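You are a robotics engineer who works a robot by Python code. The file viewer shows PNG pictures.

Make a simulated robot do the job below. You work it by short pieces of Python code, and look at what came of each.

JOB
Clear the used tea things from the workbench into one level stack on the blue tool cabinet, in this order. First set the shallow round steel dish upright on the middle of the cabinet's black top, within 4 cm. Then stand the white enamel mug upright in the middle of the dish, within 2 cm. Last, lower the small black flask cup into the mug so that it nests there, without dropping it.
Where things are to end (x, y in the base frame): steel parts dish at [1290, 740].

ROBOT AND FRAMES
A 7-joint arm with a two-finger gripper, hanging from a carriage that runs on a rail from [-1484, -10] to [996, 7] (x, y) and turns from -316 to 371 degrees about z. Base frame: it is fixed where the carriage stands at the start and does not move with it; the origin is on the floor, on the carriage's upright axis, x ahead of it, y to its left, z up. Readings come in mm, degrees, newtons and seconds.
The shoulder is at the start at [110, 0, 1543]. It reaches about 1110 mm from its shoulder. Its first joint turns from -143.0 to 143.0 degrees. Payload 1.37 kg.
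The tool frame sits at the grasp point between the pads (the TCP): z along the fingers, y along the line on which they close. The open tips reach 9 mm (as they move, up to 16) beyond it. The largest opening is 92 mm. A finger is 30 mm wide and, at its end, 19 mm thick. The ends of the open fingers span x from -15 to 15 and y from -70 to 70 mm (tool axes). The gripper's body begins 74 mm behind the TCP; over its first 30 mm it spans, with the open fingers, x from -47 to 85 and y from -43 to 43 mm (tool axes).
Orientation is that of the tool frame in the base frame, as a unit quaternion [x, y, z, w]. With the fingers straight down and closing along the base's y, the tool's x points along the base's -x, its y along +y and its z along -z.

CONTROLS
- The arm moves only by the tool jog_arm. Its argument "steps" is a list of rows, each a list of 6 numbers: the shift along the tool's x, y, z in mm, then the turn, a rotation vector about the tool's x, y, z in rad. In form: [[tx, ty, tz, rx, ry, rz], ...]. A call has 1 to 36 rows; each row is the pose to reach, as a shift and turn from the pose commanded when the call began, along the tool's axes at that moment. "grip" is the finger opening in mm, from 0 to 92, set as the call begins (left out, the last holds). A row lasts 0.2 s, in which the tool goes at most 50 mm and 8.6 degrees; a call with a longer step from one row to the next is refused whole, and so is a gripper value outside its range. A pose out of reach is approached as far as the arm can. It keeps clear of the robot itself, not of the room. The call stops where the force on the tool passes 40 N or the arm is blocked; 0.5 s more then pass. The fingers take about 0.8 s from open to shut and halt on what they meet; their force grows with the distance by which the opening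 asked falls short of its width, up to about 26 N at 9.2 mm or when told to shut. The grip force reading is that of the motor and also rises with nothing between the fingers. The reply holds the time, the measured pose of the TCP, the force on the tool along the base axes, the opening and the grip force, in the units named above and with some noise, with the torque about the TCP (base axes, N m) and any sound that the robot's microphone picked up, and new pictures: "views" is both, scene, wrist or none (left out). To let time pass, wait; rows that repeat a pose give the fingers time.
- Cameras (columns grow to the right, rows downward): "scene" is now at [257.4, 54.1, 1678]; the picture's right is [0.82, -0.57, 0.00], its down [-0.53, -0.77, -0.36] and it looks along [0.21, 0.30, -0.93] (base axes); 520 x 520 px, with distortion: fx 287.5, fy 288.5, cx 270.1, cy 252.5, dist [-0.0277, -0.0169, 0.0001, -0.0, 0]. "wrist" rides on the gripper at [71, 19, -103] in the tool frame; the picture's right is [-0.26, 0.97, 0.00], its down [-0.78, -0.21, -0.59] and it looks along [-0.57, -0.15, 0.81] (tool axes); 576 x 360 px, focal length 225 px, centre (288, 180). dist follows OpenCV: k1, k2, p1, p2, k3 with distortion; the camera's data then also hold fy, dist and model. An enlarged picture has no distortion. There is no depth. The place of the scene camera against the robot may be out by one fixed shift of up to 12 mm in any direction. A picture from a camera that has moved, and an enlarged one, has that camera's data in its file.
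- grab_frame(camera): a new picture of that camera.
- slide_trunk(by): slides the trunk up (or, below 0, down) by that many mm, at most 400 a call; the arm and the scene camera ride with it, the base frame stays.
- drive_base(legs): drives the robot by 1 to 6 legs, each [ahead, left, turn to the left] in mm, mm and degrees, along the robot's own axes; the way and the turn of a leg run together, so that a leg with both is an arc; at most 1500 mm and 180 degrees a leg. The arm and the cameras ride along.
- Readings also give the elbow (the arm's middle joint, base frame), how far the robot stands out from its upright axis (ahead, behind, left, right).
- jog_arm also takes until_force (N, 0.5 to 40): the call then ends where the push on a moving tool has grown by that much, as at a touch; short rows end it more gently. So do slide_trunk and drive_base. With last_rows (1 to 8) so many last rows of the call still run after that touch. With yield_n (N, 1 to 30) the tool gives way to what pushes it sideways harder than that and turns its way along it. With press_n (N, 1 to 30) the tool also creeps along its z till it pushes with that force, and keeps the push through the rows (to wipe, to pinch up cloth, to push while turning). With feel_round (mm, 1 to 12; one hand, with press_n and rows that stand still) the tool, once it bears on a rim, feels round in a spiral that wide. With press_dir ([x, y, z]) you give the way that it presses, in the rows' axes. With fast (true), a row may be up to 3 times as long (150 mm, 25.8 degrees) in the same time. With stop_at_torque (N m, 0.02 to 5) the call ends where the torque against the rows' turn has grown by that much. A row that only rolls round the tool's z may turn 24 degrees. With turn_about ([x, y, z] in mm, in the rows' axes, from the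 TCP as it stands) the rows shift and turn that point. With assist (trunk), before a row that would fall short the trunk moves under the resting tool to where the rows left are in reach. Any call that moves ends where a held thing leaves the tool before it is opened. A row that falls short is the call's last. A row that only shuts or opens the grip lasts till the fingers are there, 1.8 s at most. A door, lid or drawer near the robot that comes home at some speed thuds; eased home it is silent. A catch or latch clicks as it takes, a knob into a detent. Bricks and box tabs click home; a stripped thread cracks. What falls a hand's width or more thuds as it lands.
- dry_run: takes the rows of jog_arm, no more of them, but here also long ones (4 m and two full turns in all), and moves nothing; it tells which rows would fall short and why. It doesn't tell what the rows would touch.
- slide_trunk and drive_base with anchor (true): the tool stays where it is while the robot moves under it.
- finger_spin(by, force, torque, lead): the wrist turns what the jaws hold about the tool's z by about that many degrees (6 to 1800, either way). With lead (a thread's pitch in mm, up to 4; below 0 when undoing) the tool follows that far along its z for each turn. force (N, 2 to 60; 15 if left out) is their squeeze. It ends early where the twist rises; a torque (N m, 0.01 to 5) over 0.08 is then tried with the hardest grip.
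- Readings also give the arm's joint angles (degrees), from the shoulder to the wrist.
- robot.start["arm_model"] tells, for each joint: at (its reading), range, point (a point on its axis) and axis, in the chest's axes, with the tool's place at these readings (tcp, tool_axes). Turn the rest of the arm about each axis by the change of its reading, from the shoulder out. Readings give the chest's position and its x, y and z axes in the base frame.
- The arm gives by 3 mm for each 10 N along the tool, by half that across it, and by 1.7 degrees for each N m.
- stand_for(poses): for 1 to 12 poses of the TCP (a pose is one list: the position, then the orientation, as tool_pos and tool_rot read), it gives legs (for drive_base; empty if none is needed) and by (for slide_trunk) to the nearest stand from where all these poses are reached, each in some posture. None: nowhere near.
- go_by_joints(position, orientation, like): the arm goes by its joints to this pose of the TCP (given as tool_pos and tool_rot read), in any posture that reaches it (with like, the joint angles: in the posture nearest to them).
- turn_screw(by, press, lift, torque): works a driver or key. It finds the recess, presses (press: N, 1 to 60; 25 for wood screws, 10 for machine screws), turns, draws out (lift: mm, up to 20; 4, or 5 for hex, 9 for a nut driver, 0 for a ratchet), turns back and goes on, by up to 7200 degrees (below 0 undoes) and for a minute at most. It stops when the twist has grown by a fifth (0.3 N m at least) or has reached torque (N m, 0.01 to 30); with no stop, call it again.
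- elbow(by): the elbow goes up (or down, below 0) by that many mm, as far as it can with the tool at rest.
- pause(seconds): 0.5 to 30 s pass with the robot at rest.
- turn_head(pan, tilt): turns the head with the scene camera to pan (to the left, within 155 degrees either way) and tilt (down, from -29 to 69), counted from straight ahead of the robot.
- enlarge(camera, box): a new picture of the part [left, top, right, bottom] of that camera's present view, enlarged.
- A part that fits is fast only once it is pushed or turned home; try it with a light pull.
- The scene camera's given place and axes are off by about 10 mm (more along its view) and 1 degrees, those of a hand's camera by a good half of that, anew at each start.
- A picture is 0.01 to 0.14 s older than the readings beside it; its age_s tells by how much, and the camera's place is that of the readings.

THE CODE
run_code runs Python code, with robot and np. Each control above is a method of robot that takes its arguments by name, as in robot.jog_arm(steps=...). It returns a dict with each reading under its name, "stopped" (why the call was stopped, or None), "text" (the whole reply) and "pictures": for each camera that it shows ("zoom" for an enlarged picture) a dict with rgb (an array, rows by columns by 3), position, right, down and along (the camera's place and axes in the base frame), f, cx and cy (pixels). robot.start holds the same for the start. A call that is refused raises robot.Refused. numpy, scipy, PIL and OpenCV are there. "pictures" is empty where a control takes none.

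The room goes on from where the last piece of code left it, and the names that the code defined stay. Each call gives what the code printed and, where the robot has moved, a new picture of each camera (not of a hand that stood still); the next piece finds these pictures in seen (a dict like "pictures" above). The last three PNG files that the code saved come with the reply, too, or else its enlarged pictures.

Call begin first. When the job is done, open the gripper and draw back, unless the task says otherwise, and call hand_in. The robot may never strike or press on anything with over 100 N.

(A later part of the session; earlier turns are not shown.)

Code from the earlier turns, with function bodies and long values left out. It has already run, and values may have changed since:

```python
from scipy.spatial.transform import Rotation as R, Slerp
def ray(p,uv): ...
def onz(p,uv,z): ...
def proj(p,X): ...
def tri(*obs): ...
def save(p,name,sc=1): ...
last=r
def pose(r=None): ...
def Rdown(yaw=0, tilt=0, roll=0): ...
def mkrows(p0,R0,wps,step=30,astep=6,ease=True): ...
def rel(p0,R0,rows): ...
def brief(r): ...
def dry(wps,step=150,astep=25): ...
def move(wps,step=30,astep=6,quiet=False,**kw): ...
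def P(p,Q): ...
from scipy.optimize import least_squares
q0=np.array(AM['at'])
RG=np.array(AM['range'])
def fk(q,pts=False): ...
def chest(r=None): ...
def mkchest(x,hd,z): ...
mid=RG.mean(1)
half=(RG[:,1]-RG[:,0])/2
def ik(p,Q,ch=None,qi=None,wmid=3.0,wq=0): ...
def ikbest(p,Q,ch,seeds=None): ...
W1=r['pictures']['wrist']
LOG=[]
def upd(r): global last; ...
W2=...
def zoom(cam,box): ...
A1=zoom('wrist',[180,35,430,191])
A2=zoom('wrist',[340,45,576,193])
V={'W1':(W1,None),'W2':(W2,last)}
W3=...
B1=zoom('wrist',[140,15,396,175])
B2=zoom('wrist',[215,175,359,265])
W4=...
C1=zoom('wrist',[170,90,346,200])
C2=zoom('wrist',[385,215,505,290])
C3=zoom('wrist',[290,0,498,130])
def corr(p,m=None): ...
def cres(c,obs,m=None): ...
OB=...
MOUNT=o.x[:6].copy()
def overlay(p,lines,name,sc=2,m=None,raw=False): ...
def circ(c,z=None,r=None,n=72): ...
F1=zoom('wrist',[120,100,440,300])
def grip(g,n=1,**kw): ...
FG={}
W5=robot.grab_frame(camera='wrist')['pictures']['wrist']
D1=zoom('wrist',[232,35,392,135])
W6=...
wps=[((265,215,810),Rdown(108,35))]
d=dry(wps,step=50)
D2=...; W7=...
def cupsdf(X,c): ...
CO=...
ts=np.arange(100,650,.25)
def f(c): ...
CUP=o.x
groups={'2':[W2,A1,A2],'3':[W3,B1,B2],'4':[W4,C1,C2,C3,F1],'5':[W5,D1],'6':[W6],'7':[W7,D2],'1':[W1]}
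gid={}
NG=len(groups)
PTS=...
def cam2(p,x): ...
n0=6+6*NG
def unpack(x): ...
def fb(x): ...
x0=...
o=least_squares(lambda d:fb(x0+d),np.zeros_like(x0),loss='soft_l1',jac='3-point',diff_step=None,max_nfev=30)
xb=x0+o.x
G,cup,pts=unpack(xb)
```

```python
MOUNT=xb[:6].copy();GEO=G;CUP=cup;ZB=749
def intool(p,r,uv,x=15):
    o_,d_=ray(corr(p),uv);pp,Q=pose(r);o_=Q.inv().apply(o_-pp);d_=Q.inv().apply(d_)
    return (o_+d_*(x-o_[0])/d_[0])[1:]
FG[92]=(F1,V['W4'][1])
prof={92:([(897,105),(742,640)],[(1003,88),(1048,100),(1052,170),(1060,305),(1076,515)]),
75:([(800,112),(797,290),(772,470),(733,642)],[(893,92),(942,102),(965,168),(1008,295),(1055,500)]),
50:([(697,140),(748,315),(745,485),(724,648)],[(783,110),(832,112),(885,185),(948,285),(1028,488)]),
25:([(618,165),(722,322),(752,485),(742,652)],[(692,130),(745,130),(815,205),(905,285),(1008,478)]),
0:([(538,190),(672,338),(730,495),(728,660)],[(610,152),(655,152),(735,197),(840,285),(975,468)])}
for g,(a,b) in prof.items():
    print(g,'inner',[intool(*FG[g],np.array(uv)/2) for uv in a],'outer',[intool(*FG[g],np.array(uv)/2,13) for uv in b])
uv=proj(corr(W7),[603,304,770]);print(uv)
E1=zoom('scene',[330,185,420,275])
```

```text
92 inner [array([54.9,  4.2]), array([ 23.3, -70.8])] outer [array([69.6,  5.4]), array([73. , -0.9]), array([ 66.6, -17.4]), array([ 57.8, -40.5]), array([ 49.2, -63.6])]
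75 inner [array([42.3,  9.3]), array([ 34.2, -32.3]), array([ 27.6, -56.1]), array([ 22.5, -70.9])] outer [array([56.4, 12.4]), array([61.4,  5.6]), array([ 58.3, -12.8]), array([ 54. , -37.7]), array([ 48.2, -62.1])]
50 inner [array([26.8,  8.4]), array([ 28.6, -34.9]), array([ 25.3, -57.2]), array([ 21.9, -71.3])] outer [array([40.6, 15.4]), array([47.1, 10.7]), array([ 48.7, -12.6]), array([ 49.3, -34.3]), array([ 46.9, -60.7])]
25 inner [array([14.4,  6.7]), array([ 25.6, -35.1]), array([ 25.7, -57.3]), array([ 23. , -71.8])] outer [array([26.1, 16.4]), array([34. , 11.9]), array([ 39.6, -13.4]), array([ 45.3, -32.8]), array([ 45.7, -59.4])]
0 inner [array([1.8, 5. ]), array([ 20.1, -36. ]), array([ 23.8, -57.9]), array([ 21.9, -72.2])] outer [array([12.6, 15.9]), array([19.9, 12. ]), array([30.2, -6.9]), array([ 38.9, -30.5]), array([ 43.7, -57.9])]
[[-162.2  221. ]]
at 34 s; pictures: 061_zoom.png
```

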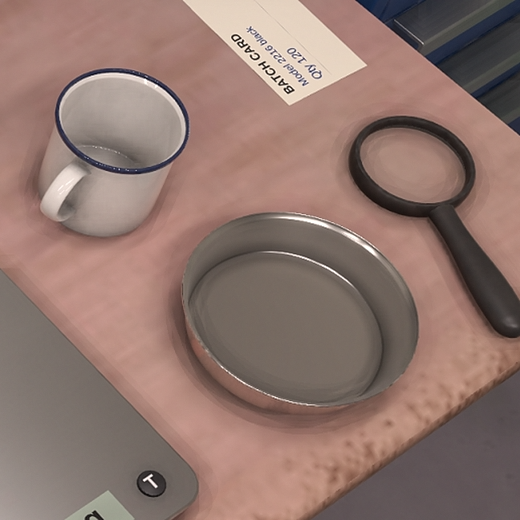

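```python
def Rx(a):c,s_=np.cos(a),np.sin(a);return np.array([[1,0,0],[0,c,-s_],[0,s_,c]])
def Ry(a):c,s_=np.cos(a),np.sin(a);return np.array([[c,0,s_],[0,1,0],[-s_,0,c]])
def Rz(a):c,s_=np.cos(a),np.sin(a);return np.array([[c,-s_,0],[s_,c,0],[0,0,1]])
FL=np.diag([-1.,1,-1])
def fk2(q,L,pts=False):
    q=np.radians(q);p=np.array([110.,0,85]);M=Rz(-q[0]);out=[p]
    l0,s2,l1,s3,l2,s4,l3,s6,l4=L
    def adv(d):
        nonlocal p
        p=p-M[:,2]*d;out.append(p)
    adv(l0)
    for i in range(3):
        M=M@Ry(-q[1]);adv(s2 if i<2 else l1)
    for i in range(2):
        M=M@Rx(-q[2]);adv(s3 if i<1 else l2)
    for i in range(4):
        M=M@Ry(-q[3]);adv(s4 if i<3 else l3)
    M=M@Rz(-q[4])
    for i in range(3):
        M=M@Ry(-q[5]);adv(s6 if i<2 else l4)
    M=M@Rz(-q[6])
    return (p,M@FL,np.array(out)) if pts else (p,M@FL)
def fl(L):
    out=[]
    for q,tp,tr,c,C,el in LOG:
        C=np.array(C).T;a,B=fk2(q,L);out+=list(np.array(c)+C@a-tp)
    return np.r_[out,(np.array(L)-L0)*.01]
L0=np.array([100,90,90,80,90,70,120,50,213.])
o=least_squares(fl,L0);LL=o.x;print(LL,np.abs(o.fun).max())
for q,tp,tr,c,C,el in LOG[::3]:
    a,B,pts_=fk2(q,LL,True);print(np.round(np.degrees((R.from_matrix(np.array(C).T@B).inv()*R.from_quat(tr)).magnitude()),2),end=' ')
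print(fk2(q0,LL,True)[2])
```

```text
[ 76.9  84.8  45.5  67.6 119.9  42.5 172.4  53.9 221.1] 3.3818504146767054
0.15 0.21 0.2 0.19 0.16 [[ 110.     0.    85. ]
 [ 110.     0.     8.1]
 [ 161.1    3.1  -59.4]
 [ 242.6    8.2  -82.4]
 [ 284.8   10.8  -65.7]
 [ 347.4   17.7  -41. ]
 [ 457.6   35.4    2.6]
 [ 499.    41.7   10. ]
 [ 541.    47.9    8.9]
 [ 582.    53.6   -0.6]
 [ 737.8   74.2  -71.5]
 [ 774.7   79.  -110.4]
 [ 794.7   81.7 -160.4]
 [ 794.7   81.6 -381.5]]
at 34 s; pictures: none, as the robot has not moved
```

```python
def ik(p,Q,ch=None,qi=None,wmid=3.0,wq=0):
    c,C=ch or chest();pl=C.T@(np.array(p)-c);Rl=C.T@Q.as_matrix()
    qi=np.array(last['joint angles'] if qi is None else qi,float)
    def f(q):
        a,B=fk2(q,LL)
        return np.r_[a-pl,300*R.from_matrix(Rl.T@B).as_rotvec(),wmid*((q-mid)/half)**3,wq*(q-qi)/half]
    o=least_squares(f,np.clip(qi,RG[:,0]+.01,RG[:,1]-.01),bounds=(RG[:,0],RG[:,1]),max_nfev=60)
    return o.x,np.linalg.norm(o.fun[:6]),np.max(np.abs((o.x-mid)/half))
def Rpinch(az,t,sg=1):
    a,t=np.radians([az,t]);z=np.array([np.cos(a)*np.sin(t),np.sin(a)*np.sin(t),-np.cos(t)])
    y=sg*np.array([np.cos(a)*np.cos(t),np.sin(a)*np.cos(t),np.sin(t)])
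    return R.from_matrix(np.stack([np.cross(y,z),y,z],1))
def U(az): return np.array([np.cos(np.radians(az)),np.sin(np.radians(az)),0])
def show(p,Q,st,qi=None):
    ch=mkchest(*st);q,e,m=ik(p,Q,ch,qi);pts_=fk2(q,LL,True)[2]@ch[1].T+ch[0]
    print(st,np.round(p),q,round(e,1),round(m,2),'elb',pts_[7].round(),'wr',pts_[11].round());return q
for az in(60,90):
  for x in(-200,-100,0):
    for z in(1458,1350):
        q=show(np.r_[603,304,778]-68*U(az),Rpinch(az,42,1),(x,0,z),[20,20,-20,0,10,-20,60])
print()
for az in(70,90):
  for st in[(950,60,1550),(950,60,1450),(990,60,1500),(900,45,1450)]:
        q=show(np.r_[1290,740,995]-68*U(az),Rpinch(az,42,1),st,[0,20,0,0,0,-20,90])
print(Rpinch(90,42,1).as_matrix().round(2))
```

```text
(-200, 0, 1458) [569. 245. 778.] [-10.2  19.3   0.9  -1.2  57.6 -12.9  -2.9] 5.0 0.42 elb [ 220.   49. 1173.] wr [462.  94. 985.]
(-200, 0, 1350) [569. 245. 778.] [ 12.7  14.  -13.7  10.8  16.1 -21.8  28.4] 0.0 0.56 elb [ 161.   35. 1017.] wr [459.  91. 973.]
(-100, 0, 1458) [569. 245. 778.] [ 42.1  18.6 -26.7  -8.3  37.   -4.8  -4.1] 0.0 0.74 elb [ 297.  -44. 1200.] wr [473.  88. 982.]
(-100, 0, 1350) [569. 245. 778.] [ 35.   31.2 -36.  -16.7 130.2  -7.9 -57.9] 0.4 1.0 elb [ 341.    3. 1244.] wr [476.  92. 986.]
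(0, 0, 1458) [569. 245. 778.] [100.    5.7 -32.2 -14.8 -83.1  -7.4  62.6] 0.1 0.92 elb [ 277.  -95. 1131.] wr [472.  84. 978.]
(0, 0, 1350) [569. 245. 778.] [ 40.2  28.2 -36.  -17.  126.4  -8.5 -64.8] 63.2 1.0 elb [ 432.  -19. 1210.] wr [537.  82. 943.]
(-200, 0, 1458) [603. 236. 778.] [ -7.   20.8   1.1  -0.9  48.7 -18.7 -19.2] 79.7 0.48 elb [ 238.   32. 1195.] wr [ 495.   65. 1026.]
(-200, 0, 1350) [603. 236. 778.] [ -6.2  23.5   1.2  -0.9  45.9 -22.2 -13.6] 35.3 0.57 elb [ 264.   29. 1129.] wr [540.  61. 997.]
(-100, 0, 1458) [603. 236. 778.] [ -6.8  19.5   1.2  -0.8  50.2 -20.4 -22.3] 13.3 0.52 elb [ 325.   30. 1176.] wr [571.  61. 993.]
(-100, 0, 1350) [603. 236. 778.] [ 34.5  20.9 -23.3  -1.5  25.6 -20.3  -4.3] 0.0 0.65 elb [ 324.  -40. 1115.] wr [584.  55. 981.]
(0, 0, 1458) [603. 236. 778.] [ 42.1  18.8 -24.8  -7.   27.1 -13.5 -19.2] 0.0 0.69 elb [ 400.  -57. 1198.] wr [591.  56. 984.]
(0, 0, 1350) [603. 236. 778.] [ 41.7  29.9 -34.8 -14.6  78.4 -12.2 -40.3] 0.2 0.97 elb [ 439.  -39. 1230.] wr [595.  58. 986.]

(950, 60, 1550) [1267.  676.  995.] [ 12.7   6.  -14.7  22.  -13.6 -22.4  67.4] 0.0 0.57 elb [1016.  255. 1159.] wr [1193.  495. 1184.]
(950, 60, 1450) [1267.  676.  995.] [ 11.3   7.4 -19.1  25.5 -22.6 -28.   64.5] 0.0 0.72 elb [1006.  285. 1083.] wr [1189.  495. 1179.]
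(990, 60, 1500) [1267.  676.  995.] [  6.9   5.7 -17.6  24.9 -21.7 -25.2  68.6] 0.0 0.65 elb [1023.  260. 1117.] wr [1192.  494. 1181.]
(900, 45, 1450) [1267.  676.  995.] [ -0.5   8.8 -18.1  23.7 -19.4 -27.4  66. ] 0.0 0.7 elb [1008.  279. 1088.] wr [1190.  495. 1180.]
(950, 60, 1550) [1290.  672.  995.] [ -5.4   8.1  10.5  20.2  39.4 -22.8  61. ] 0.0 0.59 elb [1133.  216. 1161.] wr [1280.  477. 1184.]
(950, 60, 1450) [1290.  672.  995.] [-10.2   9.1  18.9  23.1  50.9 -26.2  73.8] 0.0 0.67 elb [1172.  214. 1092.] wr [1283.  475. 1180.]
(990, 60, 1500) [1290.  672.  995.] [ -1.7   7.6   5.3  24.1  29.  -27.   66.4] 0.1 0.69 elb [1149.  222. 1101.] wr [1280.  475. 1180.]
(900, 45, 1450) [1290.  672.  995.] [  8.   10.5 -14.8  22.    2.8 -30.2  47. ] 0.0 0.77 elb [1072.  276. 1092.] wr [1271.  478. 1181.]
[[-1.   0.   0. ]
 [ 0.   0.7  0.7]
 [ 0.   0.7 -0.7]]
at 34 s; pictures: none, as the robot has not moved
```

```python
r=move([((265,130,830),Rdown(105,35))])
r=upd(robot.drive_base(legs=[[340,0,0]]));brief(r);print(r['robot x, y, heading'])
W8=robot.grab_frame(camera='wrist')['pictures']['wrist'];V['W8']=(W8,r)
uv=proj(corr(W8),[603,304,770])[0];print(uv)
E2=zoom('wrist',[uv[0]-104,uv[1]-65,uv[0]+104,uv[1]+65])
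overlay(E2,[(circ(GEO['dishrim']),'red'),(circ(GEO['dishfloor']),'lime'),(circ(GEO['dishfloor'],ZB,60),'blue')],'e2.png')
```

```text
t 35.4 stop None pos [264.4 130.7 829.1] z-axis [-0.144, 0.555, -0.819] y-axis [-0.966, -0.259, -0.005] F [-0.5, 0.1, -0.9] M [-0.01, -0.02, 0.02] open 91.6 gf 0.1 q [56.8, 22.5, -31.7, -7.5, 17.5, -18.9, -110.0] elb [155.3, -88.4, 1192.1]
  >> ["joints allow a turn about the tool's z of: [310.0, -60.0]"]
t 37.7 stop None pos [604.1 131.7 828.9] z-axis [-0.143, 0.555, -0.819] y-axis [-0.967, -0.256, -0.004] F [-0.6, -0.7, -0.5] M [0.03, -0.01, 0.0] open 91.6 gf 0.0 q [56.8, 22.5, -31.7, -7.5, 17.5, -18.9, -110.0] elb [492.6, -88.6, 1192.5]
[1.1, 2.5, -0.4]
[273.8 183.8]
at 38 s; pictures: scene, wrist, e2.png
```

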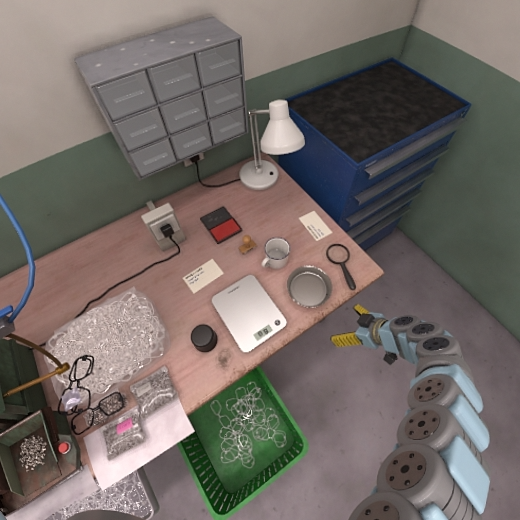

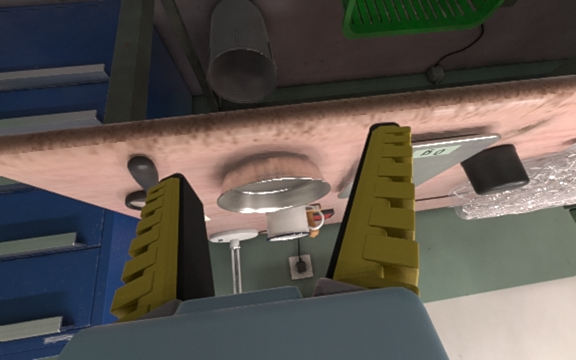

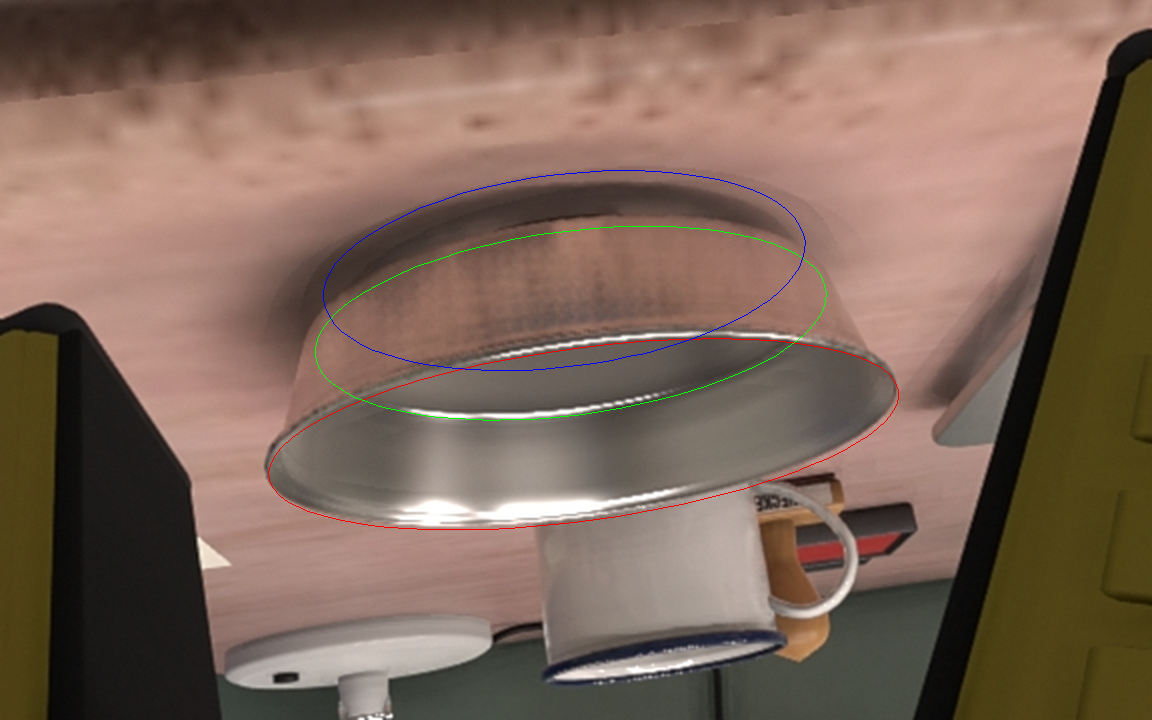

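```python
DC=np.array([603.3,304.2,0])
def wallpt(c,az,z,zb=ZB): 
    rr=63.5+(z-zb-13)*.31
    p=np.array(c,float)-rr*U(az);p[2]=z;return p
QD=Rpinch(90,40,1)
def tcp(pp,Q,off=(0,0,8)): return np.array(pp)-Q.apply(off)
r=grip(18,2)
wps=[((603,150,860),QD),(tcp(wallpt(DC,90,815),QD),QD)]
d=dry(wps,step=50)
if 'every' in d['text']:
    r=move(wps,views='both');W9=r['pictures']['wrist']
    E3=zoom('wrist',[160,60,400,210])
    overlay(E3,[(circ(GEO['dishrim'],791.5),'red'),(circ(GEO['dishfloor']),'lime'),(np.array([wallpt(DC,90,z) for z in(762,815)]),'cyan')],'e3.png')
```

```text
every row is in reach
t 43.7 stop None pos [602.1 219.2 822.9] z-axis [-0.001, 0.645, -0.765] y-axis [-0.004, 0.765, 0.645] F [0.3, -0.2, 0.0] M [-0.01, -0.01, 0.0] open 18.7 gf 2.5 q [41.9, 26.6, -30.6, -13.4, 61.1, -11.2, -35.2] elb [512.7, -19.6, 1211.2]
  >> ["joints allow a turn about the tool's z of: [220.0, -170.0]"]
at 44 s; pictures: scene, wrist, e3.png
```

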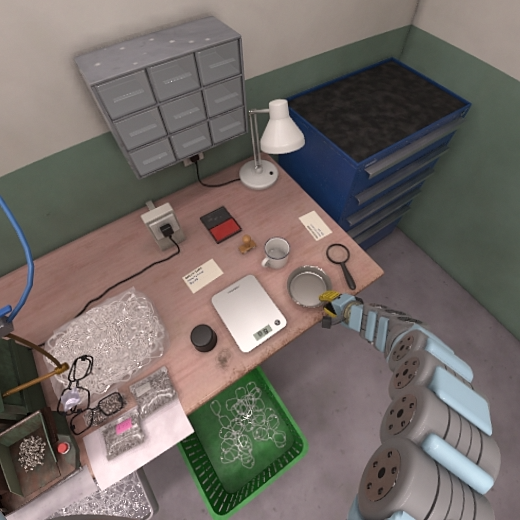

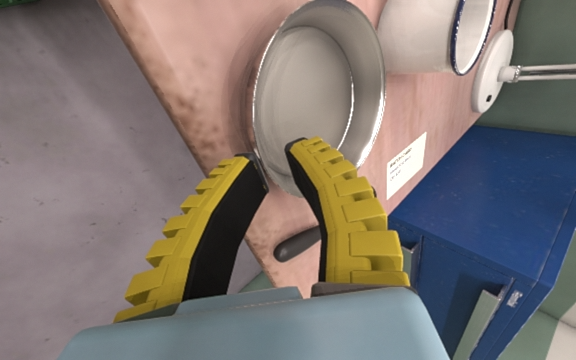

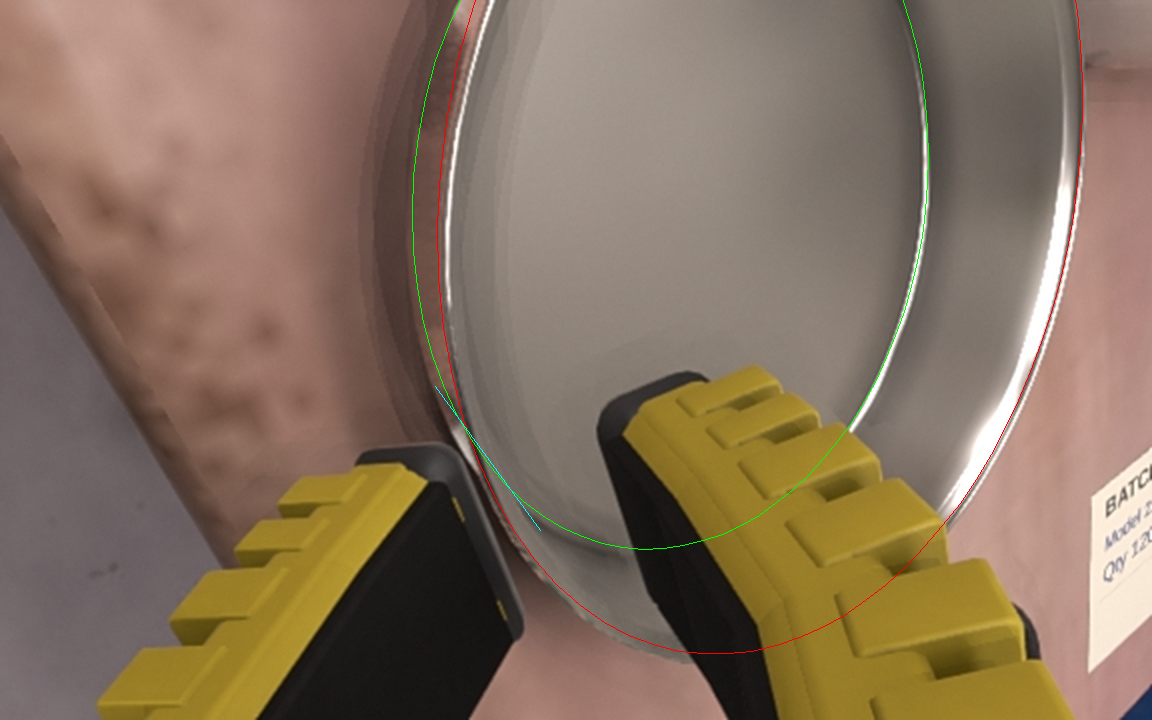

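```python
DC=np.array([603.8,305.0,0])
r=move([(tcp(wallpt(DC,90,795),QD),QD),(tcp(wallpt(DC,90,773),QD),QD)],step=6,until_force=3,views='both')
print(tcp(wallpt(DC,90,773),QD))
E3=zoom('wrist',[160,60,400,210]);save(E3,'e3.png',2)
```

```text
t 46.3 stop None pos [605.3 233.6 777.5] z-axis [-0.001, 0.645, -0.765] y-axis [-0.004, 0.765, 0.645] F [1.0, -0.2, -0.3] M [0.01, 0.0, 0.0] open 18.7 gf 3.0 q [32.4, 24.1, -23.3, -11.9, 54.2, -11.1, -35.7] elb [515.9, -8.7, 1163.8]
  >> ["joints allow a turn about the tool's z of: [230.0, -160.0]"]
[603.8 232.9 779.1]
at 46 s; pictures: scene, wrist, e3.png
```

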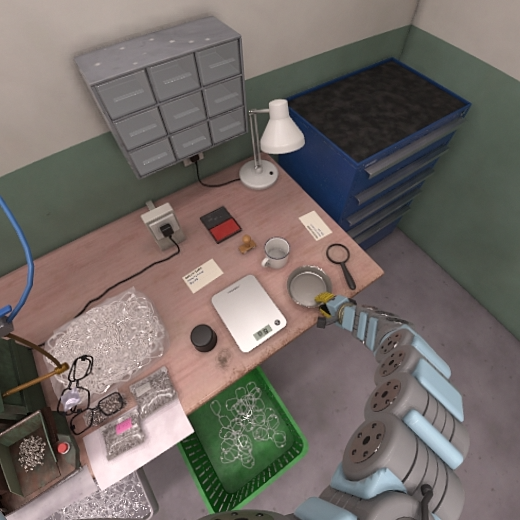

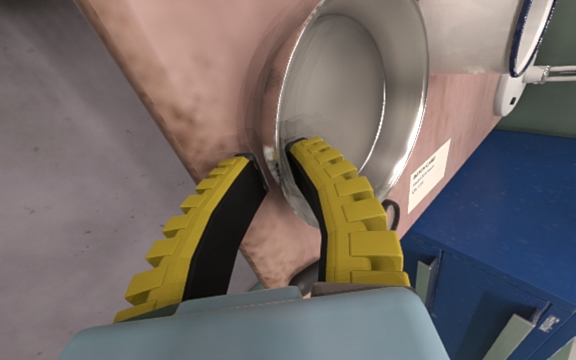

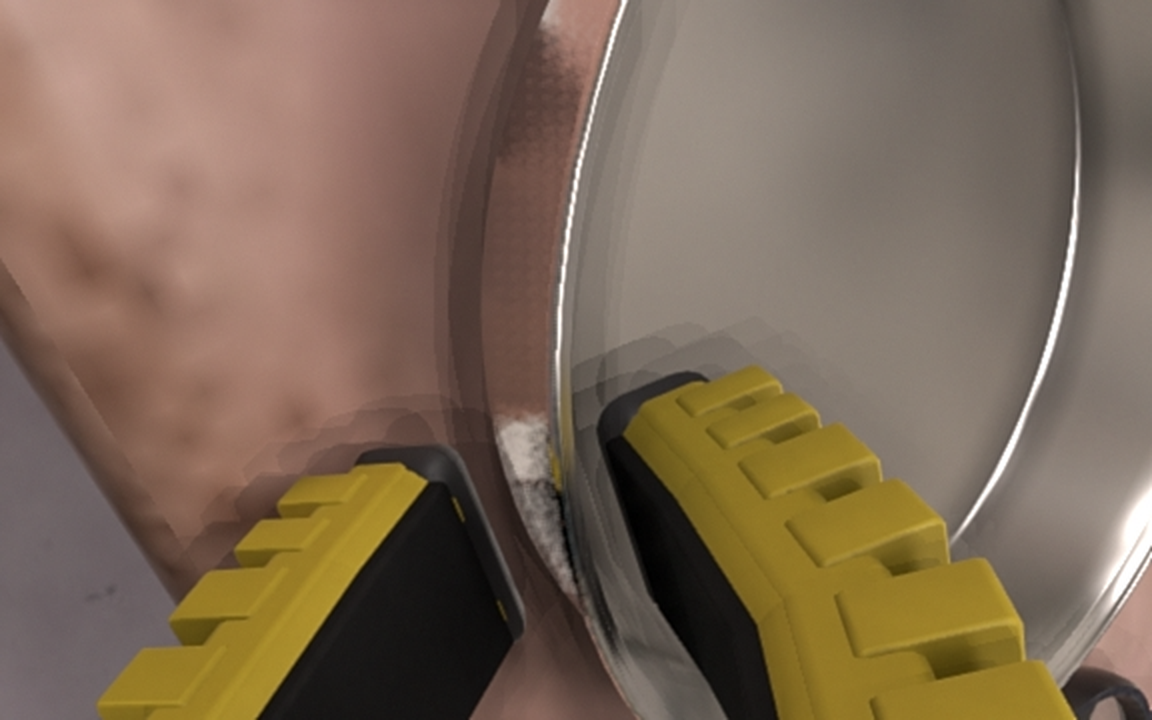

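```python
f0=upd(robot.pause(seconds=1));print(f0['contact_force'],f0['moment'])
r=grip(10,2);r=grip(0,4);brief(r)
p,Q=pose();PD_pick=(p,Q)
r=move([(p+[0,0,15],Q)],step=4)
r=upd(robot.pause(seconds=1));brief(r)
E3=zoom('wrist',[200,0,488,240]);save(E3,'e3.png',2)
E4=zoom('scene',[270,250,370,350])
```

```text
[-0.4, -0.5, 0.0] [0.0, 0.0, 0.0]
t 49.3 stop None pos [605.4 232.8 778.5] z-axis [-0.003, 0.641, -0.767] y-axis [-0.001, 0.767, 0.641] F [-0.3, -1.3, 1.3] M [-0.09, 0.03, -0.02] open 0.0 gf 22.4 q [32.4, 24.2, -23.4, -12.0, 54.3, -11.0, -35.6] elb [516.8, -8.3, 1165.9]
  >> ['mean force: [-0.64, -0.58, 1.55]', "joints allow a turn about the tool's z of: [230.0, -160.0]"]
t 50.9 stop None pos [605.4 233.  791.5] z-axis [0.0, 0.638, -0.77] y-axis [0.0, 0.77, 0.638] F [0.1, 0.2, -2.5] M [-0.21, -0.04, -0.03] open 0.0 gf 22.4 q [35.1, 25.0, -25.8, -12.5, 56.3, -10.8, -34.9] elb [516.8, -6.2, 1180.7]
  >> ["joints allow a turn about the tool's z of: [230.0, -170.0]"]
t 51.9 stop None pos [605.5 233.  791.5] z-axis [0.0, 0.638, -0.77] y-axis [0.0, 0.77, 0.638] F [0.5, 0.3, -3.6] M [-0.22, -0.03, 0.04] open 0.0 gf 23.1 q [35.1, 25.0, -25.8, -12.5, 56.3, -10.8, -34.9] elb [516.8, -6.2, 1180.7]
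  >> ['mean force: [0.01, -0.27, -3.01]']
at 52 s; pictures: scene, wrist, e3.png
```

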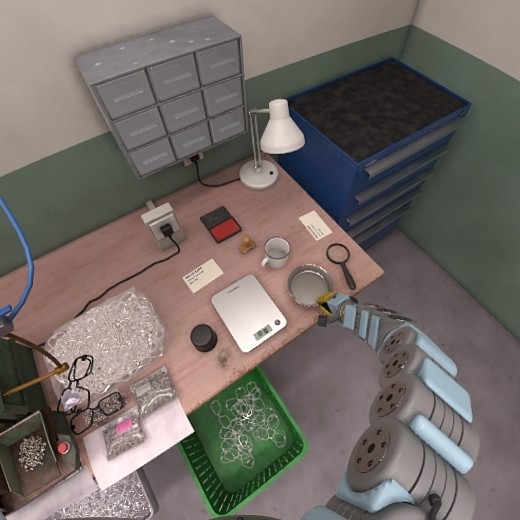

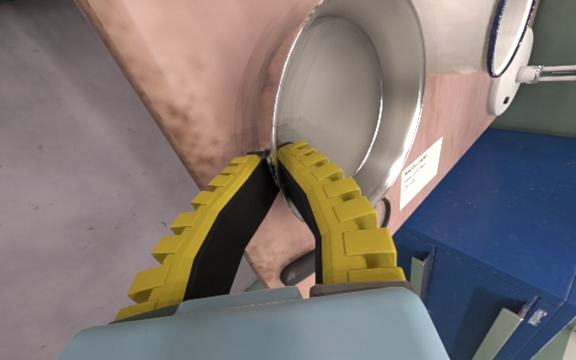

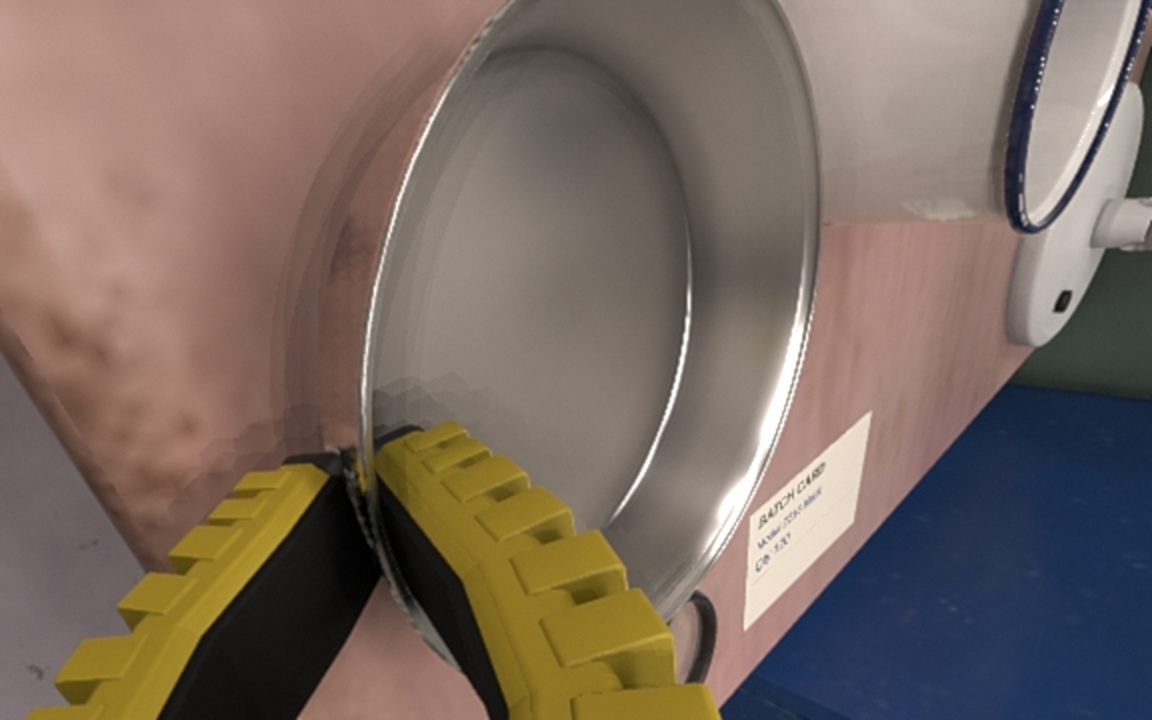

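```python
Ea=E3
r=upd(robot.pause(seconds=10));brief(r)
Eb=zoom('wrist',[200,0,488,240])
c=np.r_[DC[:2],791.5+13,74]
overlay(Eb,[(circ(c),'red'),(circ(c,763.3+13,62.6),'lime')],'e3.png')
save(((Ea['rgb'].astype(int)-Eb['rgb'])*2+128).clip(0,255).astype(np.uint8),'diff.png',1.5)
```

```text
t 61.9 stop None pos [605.5 233.  791.5] z-axis [0.0, 0.638, -0.77] y-axis [0.0, 0.77, 0.638] F [0.7, -0.7, -3.5] M [-0.18, -0.03, -0.03] open 0.0 gf 22.5 q [35.1, 25.0, -25.8, -12.5, 56.3, -10.8, -34.9] elb [516.8, -6.2, 1180.7]
  >> ['mean force: [0.04, 0.06, -2.97]']
at 62 s; pictures: scene, wrist, e3.png, diff.png
```

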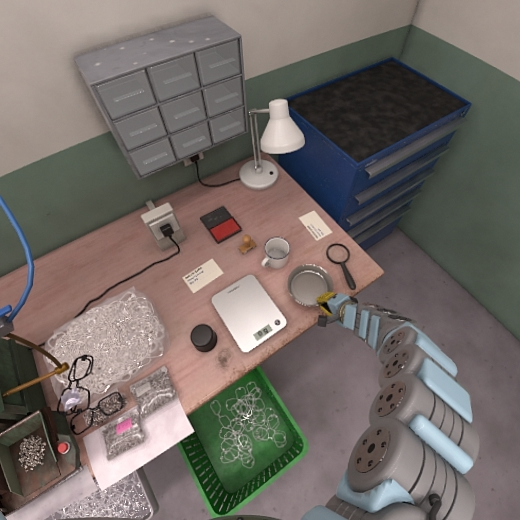

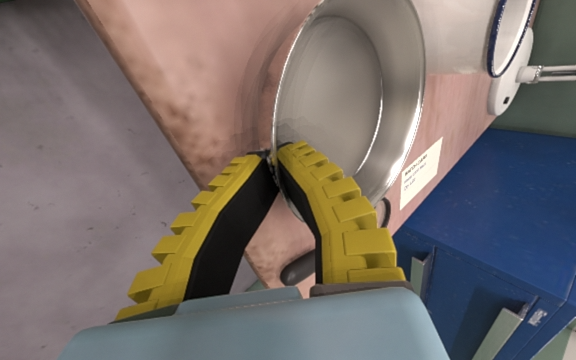

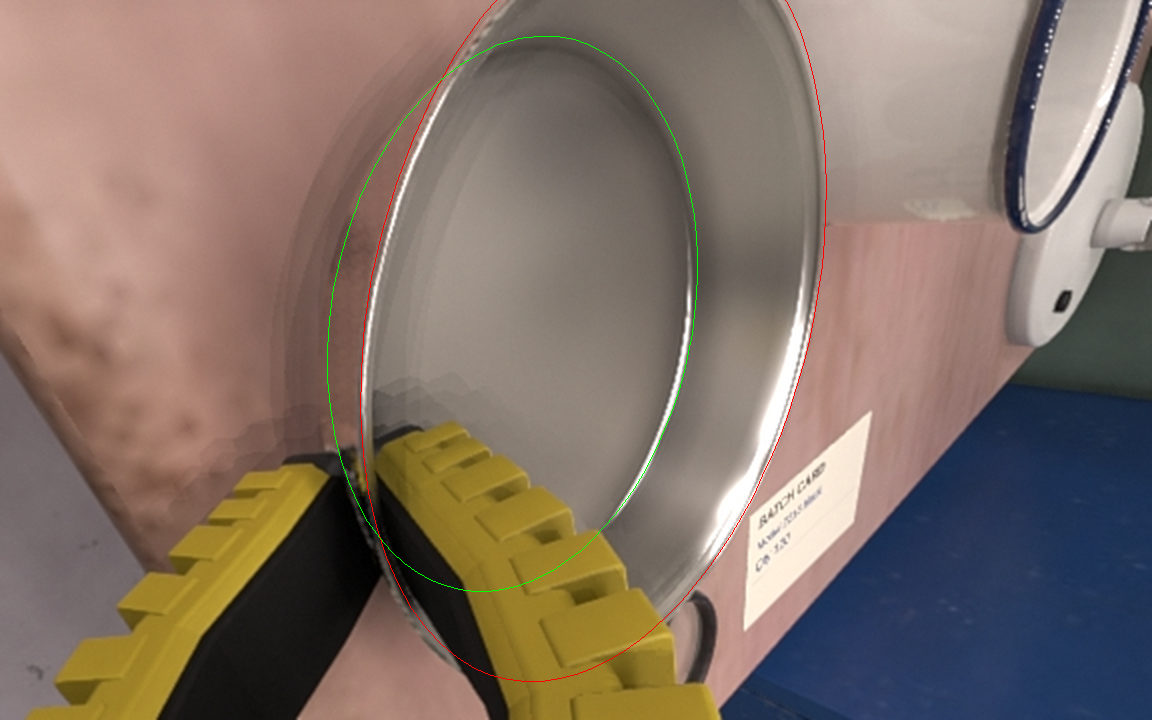

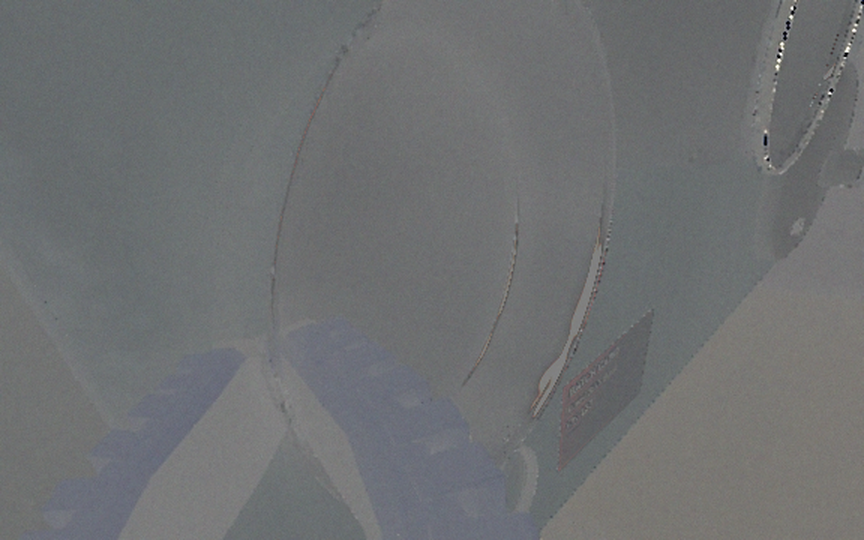

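```python
p,Q=pose()
r=move([(p+[0,0,40],QD)],step=15)
r=upd(robot.slide_trunk(by=190));brief(r);print(r['chest position'],r['trunk travel left (down, up)'])
p,Q=pose()
wps=[(np.array([640,250,1080]),QD)]
d=dry(wps,step=30)
show(wps[0][0],QD,(0,0,r['chest position'][2]))
```

```text
t 63.0 stop None pos [604.  232.8 832.8] z-axis [-0.001, 0.643, -0.766] y-axis [-0.002, 0.766, 0.643] F [-0.2, -0.7, -3.1] M [-0.19, -0.01, -0.01] open 0.0 gf 22.5 q [42.1, 27.0, -32.1, -13.3, 61.6, -11.1, -32.5] elb [510.5, -17.0, 1215.5]
  >> ["joints allow a turn about the tool's z of: [220.0, -170.0]"]
t 66.5 stop None pos [ 604.9  231.3 1023. ] z-axis [0.001, 0.646, -0.763] y-axis [0.004, 0.763, 0.646] F [0.5, -0.2, -2.9] M [-0.18, 0.03, 0.04] open 0.0 gf 22.1 q [40.4, 27.3, -31.3, -13.7, 65.2, -11.2, -35.7] elb [514.5, -12.8, 1409.9]
[4.4, 0.2, 1632.7] [-551.0, 30.0]
every row is in reach
(0, 0, 1632.7) [ 640  250 1080] [ 40.7  29.  -33.6 -11.7  59.3 -12.9 -20.8] 0.2 0.93 elb [ 441.  -39. 1505.] wr [ 629.   77. 1292.]
at 66 s; pictures: scene, wrist
```

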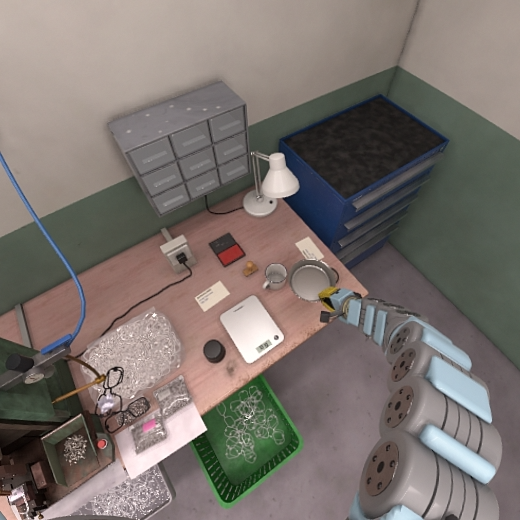

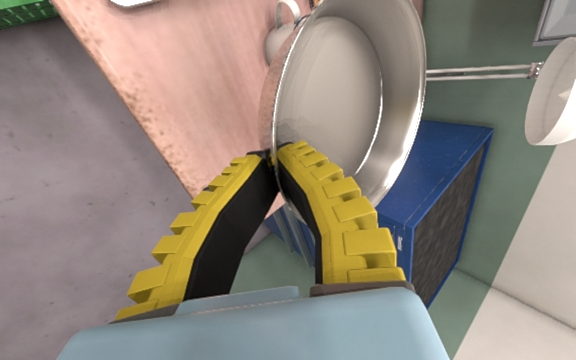

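```python
r=move(wps,step=20,views='both');S3=r['pictures']['scene'];Wc0=r['pictures']['wrist']
K0=zoom('scene',[270,70,460,260]);save(K0,'k0.png',2)
r=upd(robot.drive_base(legs=[[600,0,0]]));brief(r);print(r['robot x, y, heading'])
S4=r['pictures']['scene'];Wc1=robot.grab_frame(camera='wrist')['pictures']['wrist']
print(proj(S4,[[962,510,965],[1628,500,965],[1628,960,965],[962,960,965]]))
```

```text
t 67.9 stop None pos [ 639.6  252.1 1079.1] z-axis [-0.001, 0.646, -0.763] y-axis [0.004, 0.763, 0.646] F [1.3, 0.5, -2.8] M [-0.18, 0.0, 0.03] open 0.0 gf 22.9 q [37.5, 30.3, -32.9, -13.1, 68.7, -12.9, -28.1] elb [528.6, 10.3, 1455.5]
  >> ["joints allow a turn about the tool's z of: [210.0, -170.0]"]
t 71.3 stop None pos [1235.3  255.7 1078.6] z-axis [-0.001, 0.641, -0.767] y-axis [0.004, 0.767, 0.641] F [-0.4, 0.6, -3.8] M [-0.21, -0.02, 0.02] open 0.0 gf 22.2 q [37.1, 30.4, -32.9, -13.1, 68.7, -12.8, -27.8] elb [1123.7, 17.8, 1457.5]
[601.6, 6.3, -0.4]
[[219.5 277.8]
 [361.6 193.9]
 [293.2 133.4]
 [164.1 195.7]]
at 71 s; pictures: scene, wrist, k0.png
```

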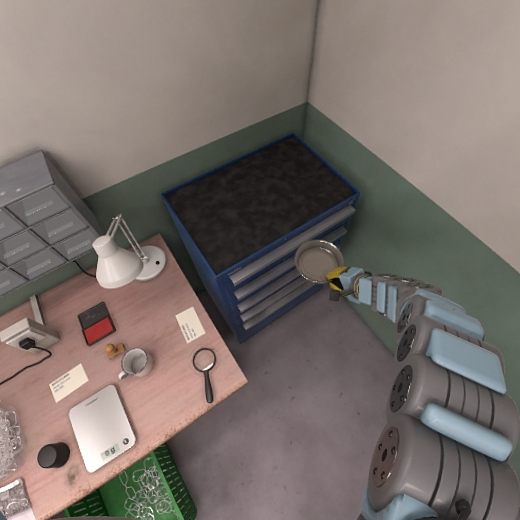

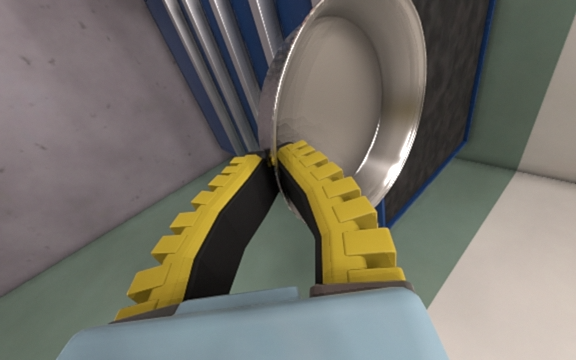

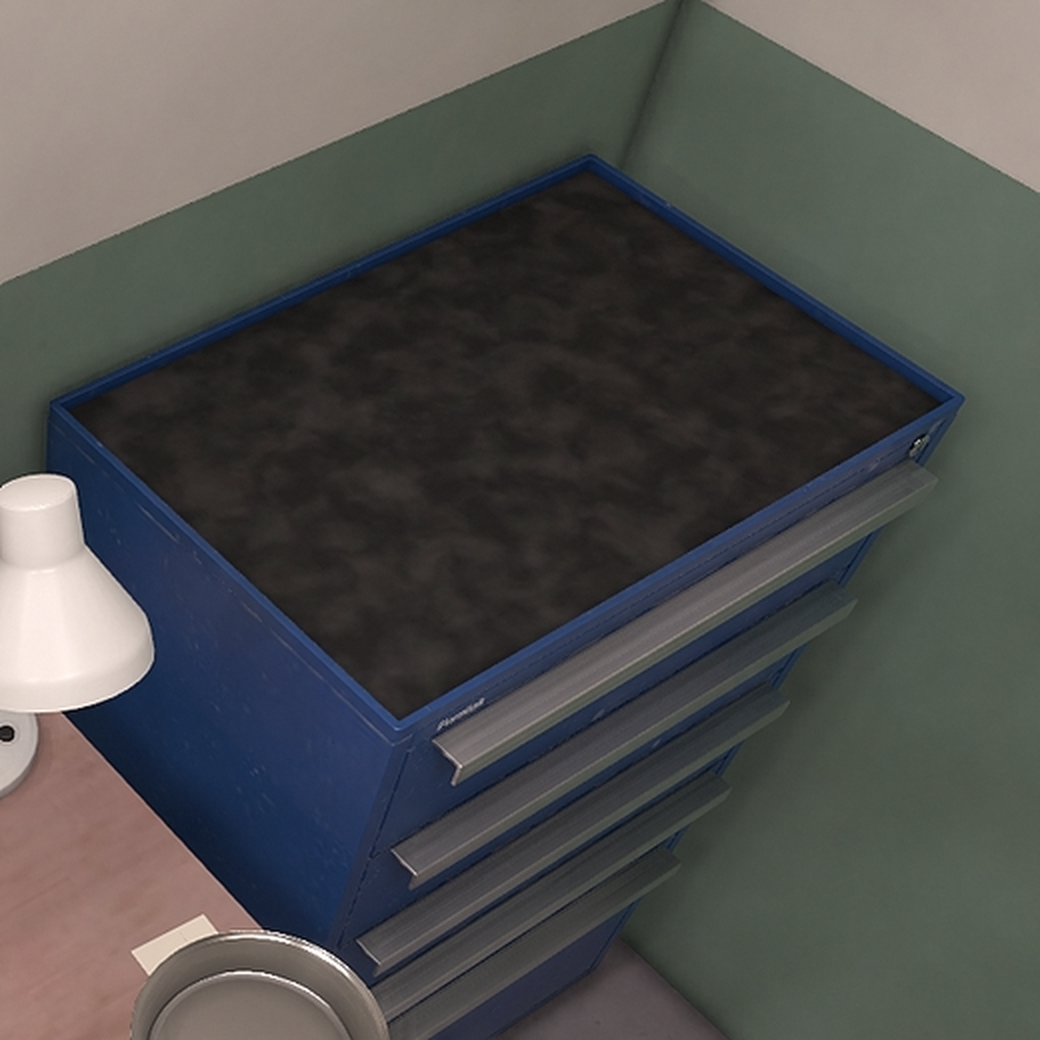

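```python
K1=zoom('scene',[155,100,370,315]);save(K1,'k1.png',2)
print('wall corner',tri((S4,(307,102)),(S3,(398,65))))
print('wall floor',onz(K0,(730/2,1039/2),0))
```

```text
wall corner (array([1678.5,  940.3, 1110.6]), [5.0, 5.0])
wall floor [1684.   295.8    0. ]
at 71 s; pictures: k1.png
```

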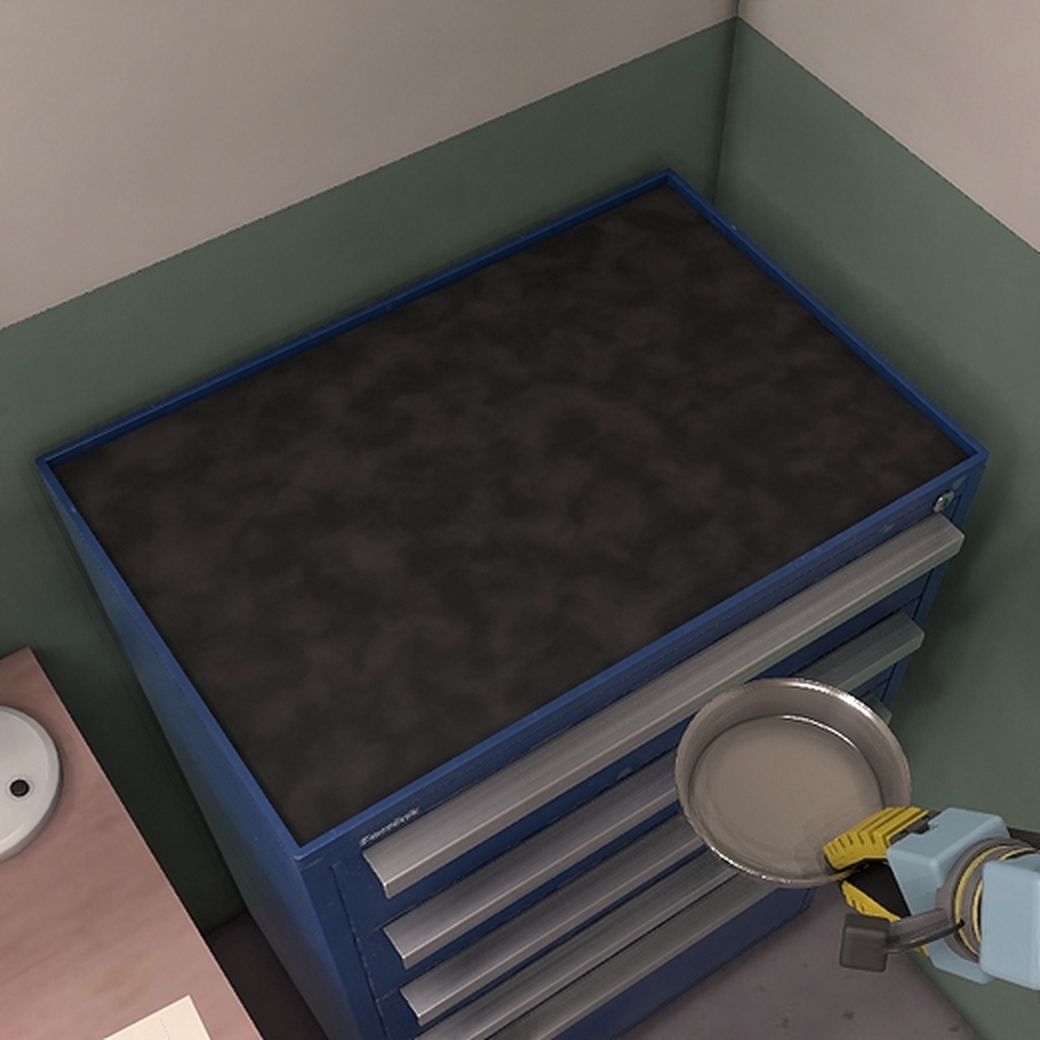

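```python
cs=[]
for a,b in zip([(398,730),(965,399),(589,154),(51,403)],[(298,857),(988,454),(668,169),(36,460)]):
    X,e=tri((K0,np.array(a)/2),(K1,np.array(b)/2));cs.append(X);print(X,e)
print(np.mean(cs,0))
print('wrist FR',tri((corr(Wc1),(386,232)),(K1,(494,227))),'wrist BR',tri((corr(Wc1),(469,141)),(K1,(334,84.5))))
print([onz(corr(Wc1),uv,980) for uv in [(386,232),(469,141),(494,0)]])
for st in [(850,30,1633),(900,35,1633),(900,45,1633),(950,45,1633),(900,45,1550)]:
  for az in (100,115):
    for z in (1080,995):
        q=show(np.r_[1290,740,z]-72*U(az),Rpinch(az,40,1),st,[20,20,-20,0,40,-20,-20])
```

```text
[951.3 509.4 969.1] [6.5, 6.5]
[1622.4  499.1  967.4] [6.6, 6.6]
[1624.9  952.5  966.3] [5.4, 5.4]
[954.8 960.2 970.7] [6.0, 6.0]
[1288.3  730.3  968.4]
wrist FR (array([1611.9,  508.1,  976.2]), [8.1, 8.1]) wrist BR (array([1612.3,  949.1,  978. ]), [5.3, 5.3])
[array([1596.6,  507.3,  980. ]), array([1599.8,  938.1,  980. ]), array([1254.4,  913.4,  980. ])]
(850, 30, 1633) [1303.  669. 1080.] [ 15.6  14.6 -21.3   8.8   4.6 -21.7  29.7] 0.2 0.59 elb [1129.  247. 1325.] wr [1317.  487. 1282.]
(850, 30, 1633) [1303.  669.  995.] [  0.7  17.2 -10.8   3.7  26.3 -15.9  19.4] 0.0 0.41 elb [1155.  262. 1329.] wr [1320.  490. 1201.]
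(850, 30, 1633) [1320.  675. 1080.] [  3.8  21.6 -11.6   1.7  31.4 -20.4   8.7] 0.0 0.52 elb [1203.  275. 1390.] wr [1378.  507. 1286.]
(850, 30, 1633) [1320.  675.  995.] [-17.   21.3   1.   -1.   48.5 -17.6  -6.9] 23.1 0.49 elb [1179.  302. 1378.] wr [1357.  495. 1216.]
(900, 35, 1633) [1303.  669. 1080.] [ 32.9  27.  -32.2  -9.6  45.7  -6.7  14. ] 0.1 0.89 elb [1260.  262. 1482.] wr [1327.  493. 1289.]
(900, 35, 1633) [1303.  669.  995.] [ 17.2  13.  -18.9   7.    7.6 -17.6  24.9] 0.0 0.52 elb [1153.  249. 1301.] wr [1319.  489. 1199.]
(900, 35, 1633) [1320.  675. 1080.] [ 15.9  16.4 -17.8   7.8  15.6 -24.   16.6] 0.0 0.62 elb [1194.  263. 1335.] wr [1377.  504. 1283.]
(900, 35, 1633) [1320.  675.  995.] [ -5.7  19.6  -3.9   1.   41.5 -18.1  -0.5] 0.0 0.47 elb [1213.  297. 1355.] wr [1379.  509. 1204.]
(900, 45, 1633) [1303.  669. 1080.] [ 45.3  27.2 -32.6  -9.9  49.2  -6.9   9.8] 0.1 0.91 elb [1254.  266. 1485.] wr [1327.  493. 1290.]
(900, 45, 1633) [1303.  669.  995.] [ 30.1  12.5 -19.4   7.4   6.8 -18.3  22.8] 0.0 0.54 elb [1141.  257. 1298.] wr [1318.  489. 1199.]
(900, 45, 1633) [1320.  675. 1080.] [ 28.1  16.1 -18.1   8.2  15.1 -24.7  15.2] 0.0 0.63 elb [1184.  270. 1332.] wr [1376.  504. 1283.]
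(900, 45, 1633) [1320.  675.  995.] [ 10.4  19.5  -6.4   1.   38.5 -18.3  -0.7] 0.0 0.47 elb [1211.  298. 1354.] wr [1379.  509. 1204.]
(950, 45, 1633) [1303.  669. 1080.] [ 40.9  30.4 -36.  -13.5  94.4  -5.3 -22.6] 0.3 1.0 elb [1280.  297. 1520.] wr [1329.  496. 1292.]
(950, 45, 1633) [1303.  669.  995.] [ 42.1  21.1 -28.2  -8.   26.5  -5.4  16.9] 0.1 0.78 elb [1278.  265. 1407.] wr [1329.  493. 1205.]
(950, 45, 1633) [1320.  675. 1080.] [ 43.   25.5 -30.   -7.5  37.6 -11.7   6.1] 0.1 0.83 elb [1302.  269. 1463.] wr [1385.  510. 1289.]
(950, 45, 1633) [1320.  675.  995.] [ 23.   14.9 -15.6   5.9  18.6 -20.2  10. ] 0.0 0.52 elb [1214.  270. 1311.] wr [1379.  506. 1201.]
(900, 45, 1550) [1303.  669. 1080.] [ 17.4  11.8 -18.2  18.9   3.2 -30.7  34.9] 0.0 0.79 elb [1101.  280. 1211.] wr [1312.  484. 1275.]
(900, 45, 1550) [1303.  669.  995.] [ 47.9  25.9 -33.2  -8.8  37.5  -7.4  18.2] 0.2 0.92 elb [1252.  256. 1388.] wr [1327.  493. 1204.]
(900, 45, 1550) [1320.  675. 1080.] [ 27.2  15.5 -19.9  13.   10.9 -30.2  21.9] 0.0 0.77 elb [1169.  279. 1250.] wr [1374.  501. 1279.]
(900, 45, 1550) [1320.  675.  995.] [ 28.1  16.1 -18.1   8.   15.3 -24.5  15. ] 0.0 0.63 elb [1185.  269. 1249.] wr [1376.  504. 1198.]
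at 71 s; pictures: none, as the robot has not moved
```

```python
pp,Qp=PD_pick
DOFF=Qp.inv().apply(np.r_[DC[:2],ZB]-pp);print('dish foot centre in tool',DOFF)
r=upd(robot.drive_base(legs=[[255,0,0],[0,0,32]]));brief(r);print(r['robot x, y, heading'])
QP=Rpinch(105,40.5,1)
tgt=np.array([1290,740,1030])-QP.apply(DOFF)
wps=[(tgt+[0,0,15],QP),(tgt,QP)]
d=dry(wps,step=30)
if 'every' in d['text']:
    r=move(wps,step=20,astep=4,views='both')
```

```text
dish foot centre in tool [ 1.4 36.5 68.9]
t 74.7 stop None pos [1262.3  554.  1079.9] z-axis [-0.338, 0.547, -0.766] y-axis [-0.399, 0.653, 0.643] F [-0.5, -0.1, -2.3] M [-0.17, -0.16, -0.02] open 0.0 gf 22.3 q [37.1, 30.4, -32.8, -13.1, 68.7, -12.8, -27.8] elb [1295.2, 296.1, 1456.0]
[852.4, 6.8, 31.7]
every row is in reach
t 77.0 stop None pos [1309.2  670.1 1058.6] z-axis [-0.167, 0.627, -0.761] y-axis [-0.2, 0.734, 0.649] F [0.8, -0.4, -2.9] M [-0.17, -0.04, -0.03] open 0.0 gf 23.3 q [6.8, 27.4, -14.5, -9.7, 60.0, -10.6, -11.7] elb [1282.5, 374.7, 1416.2]
  >> ["joints allow a turn about the tool's z of: [200.0, -190.0]"]
at 77 s; pictures: scene, wrist
```

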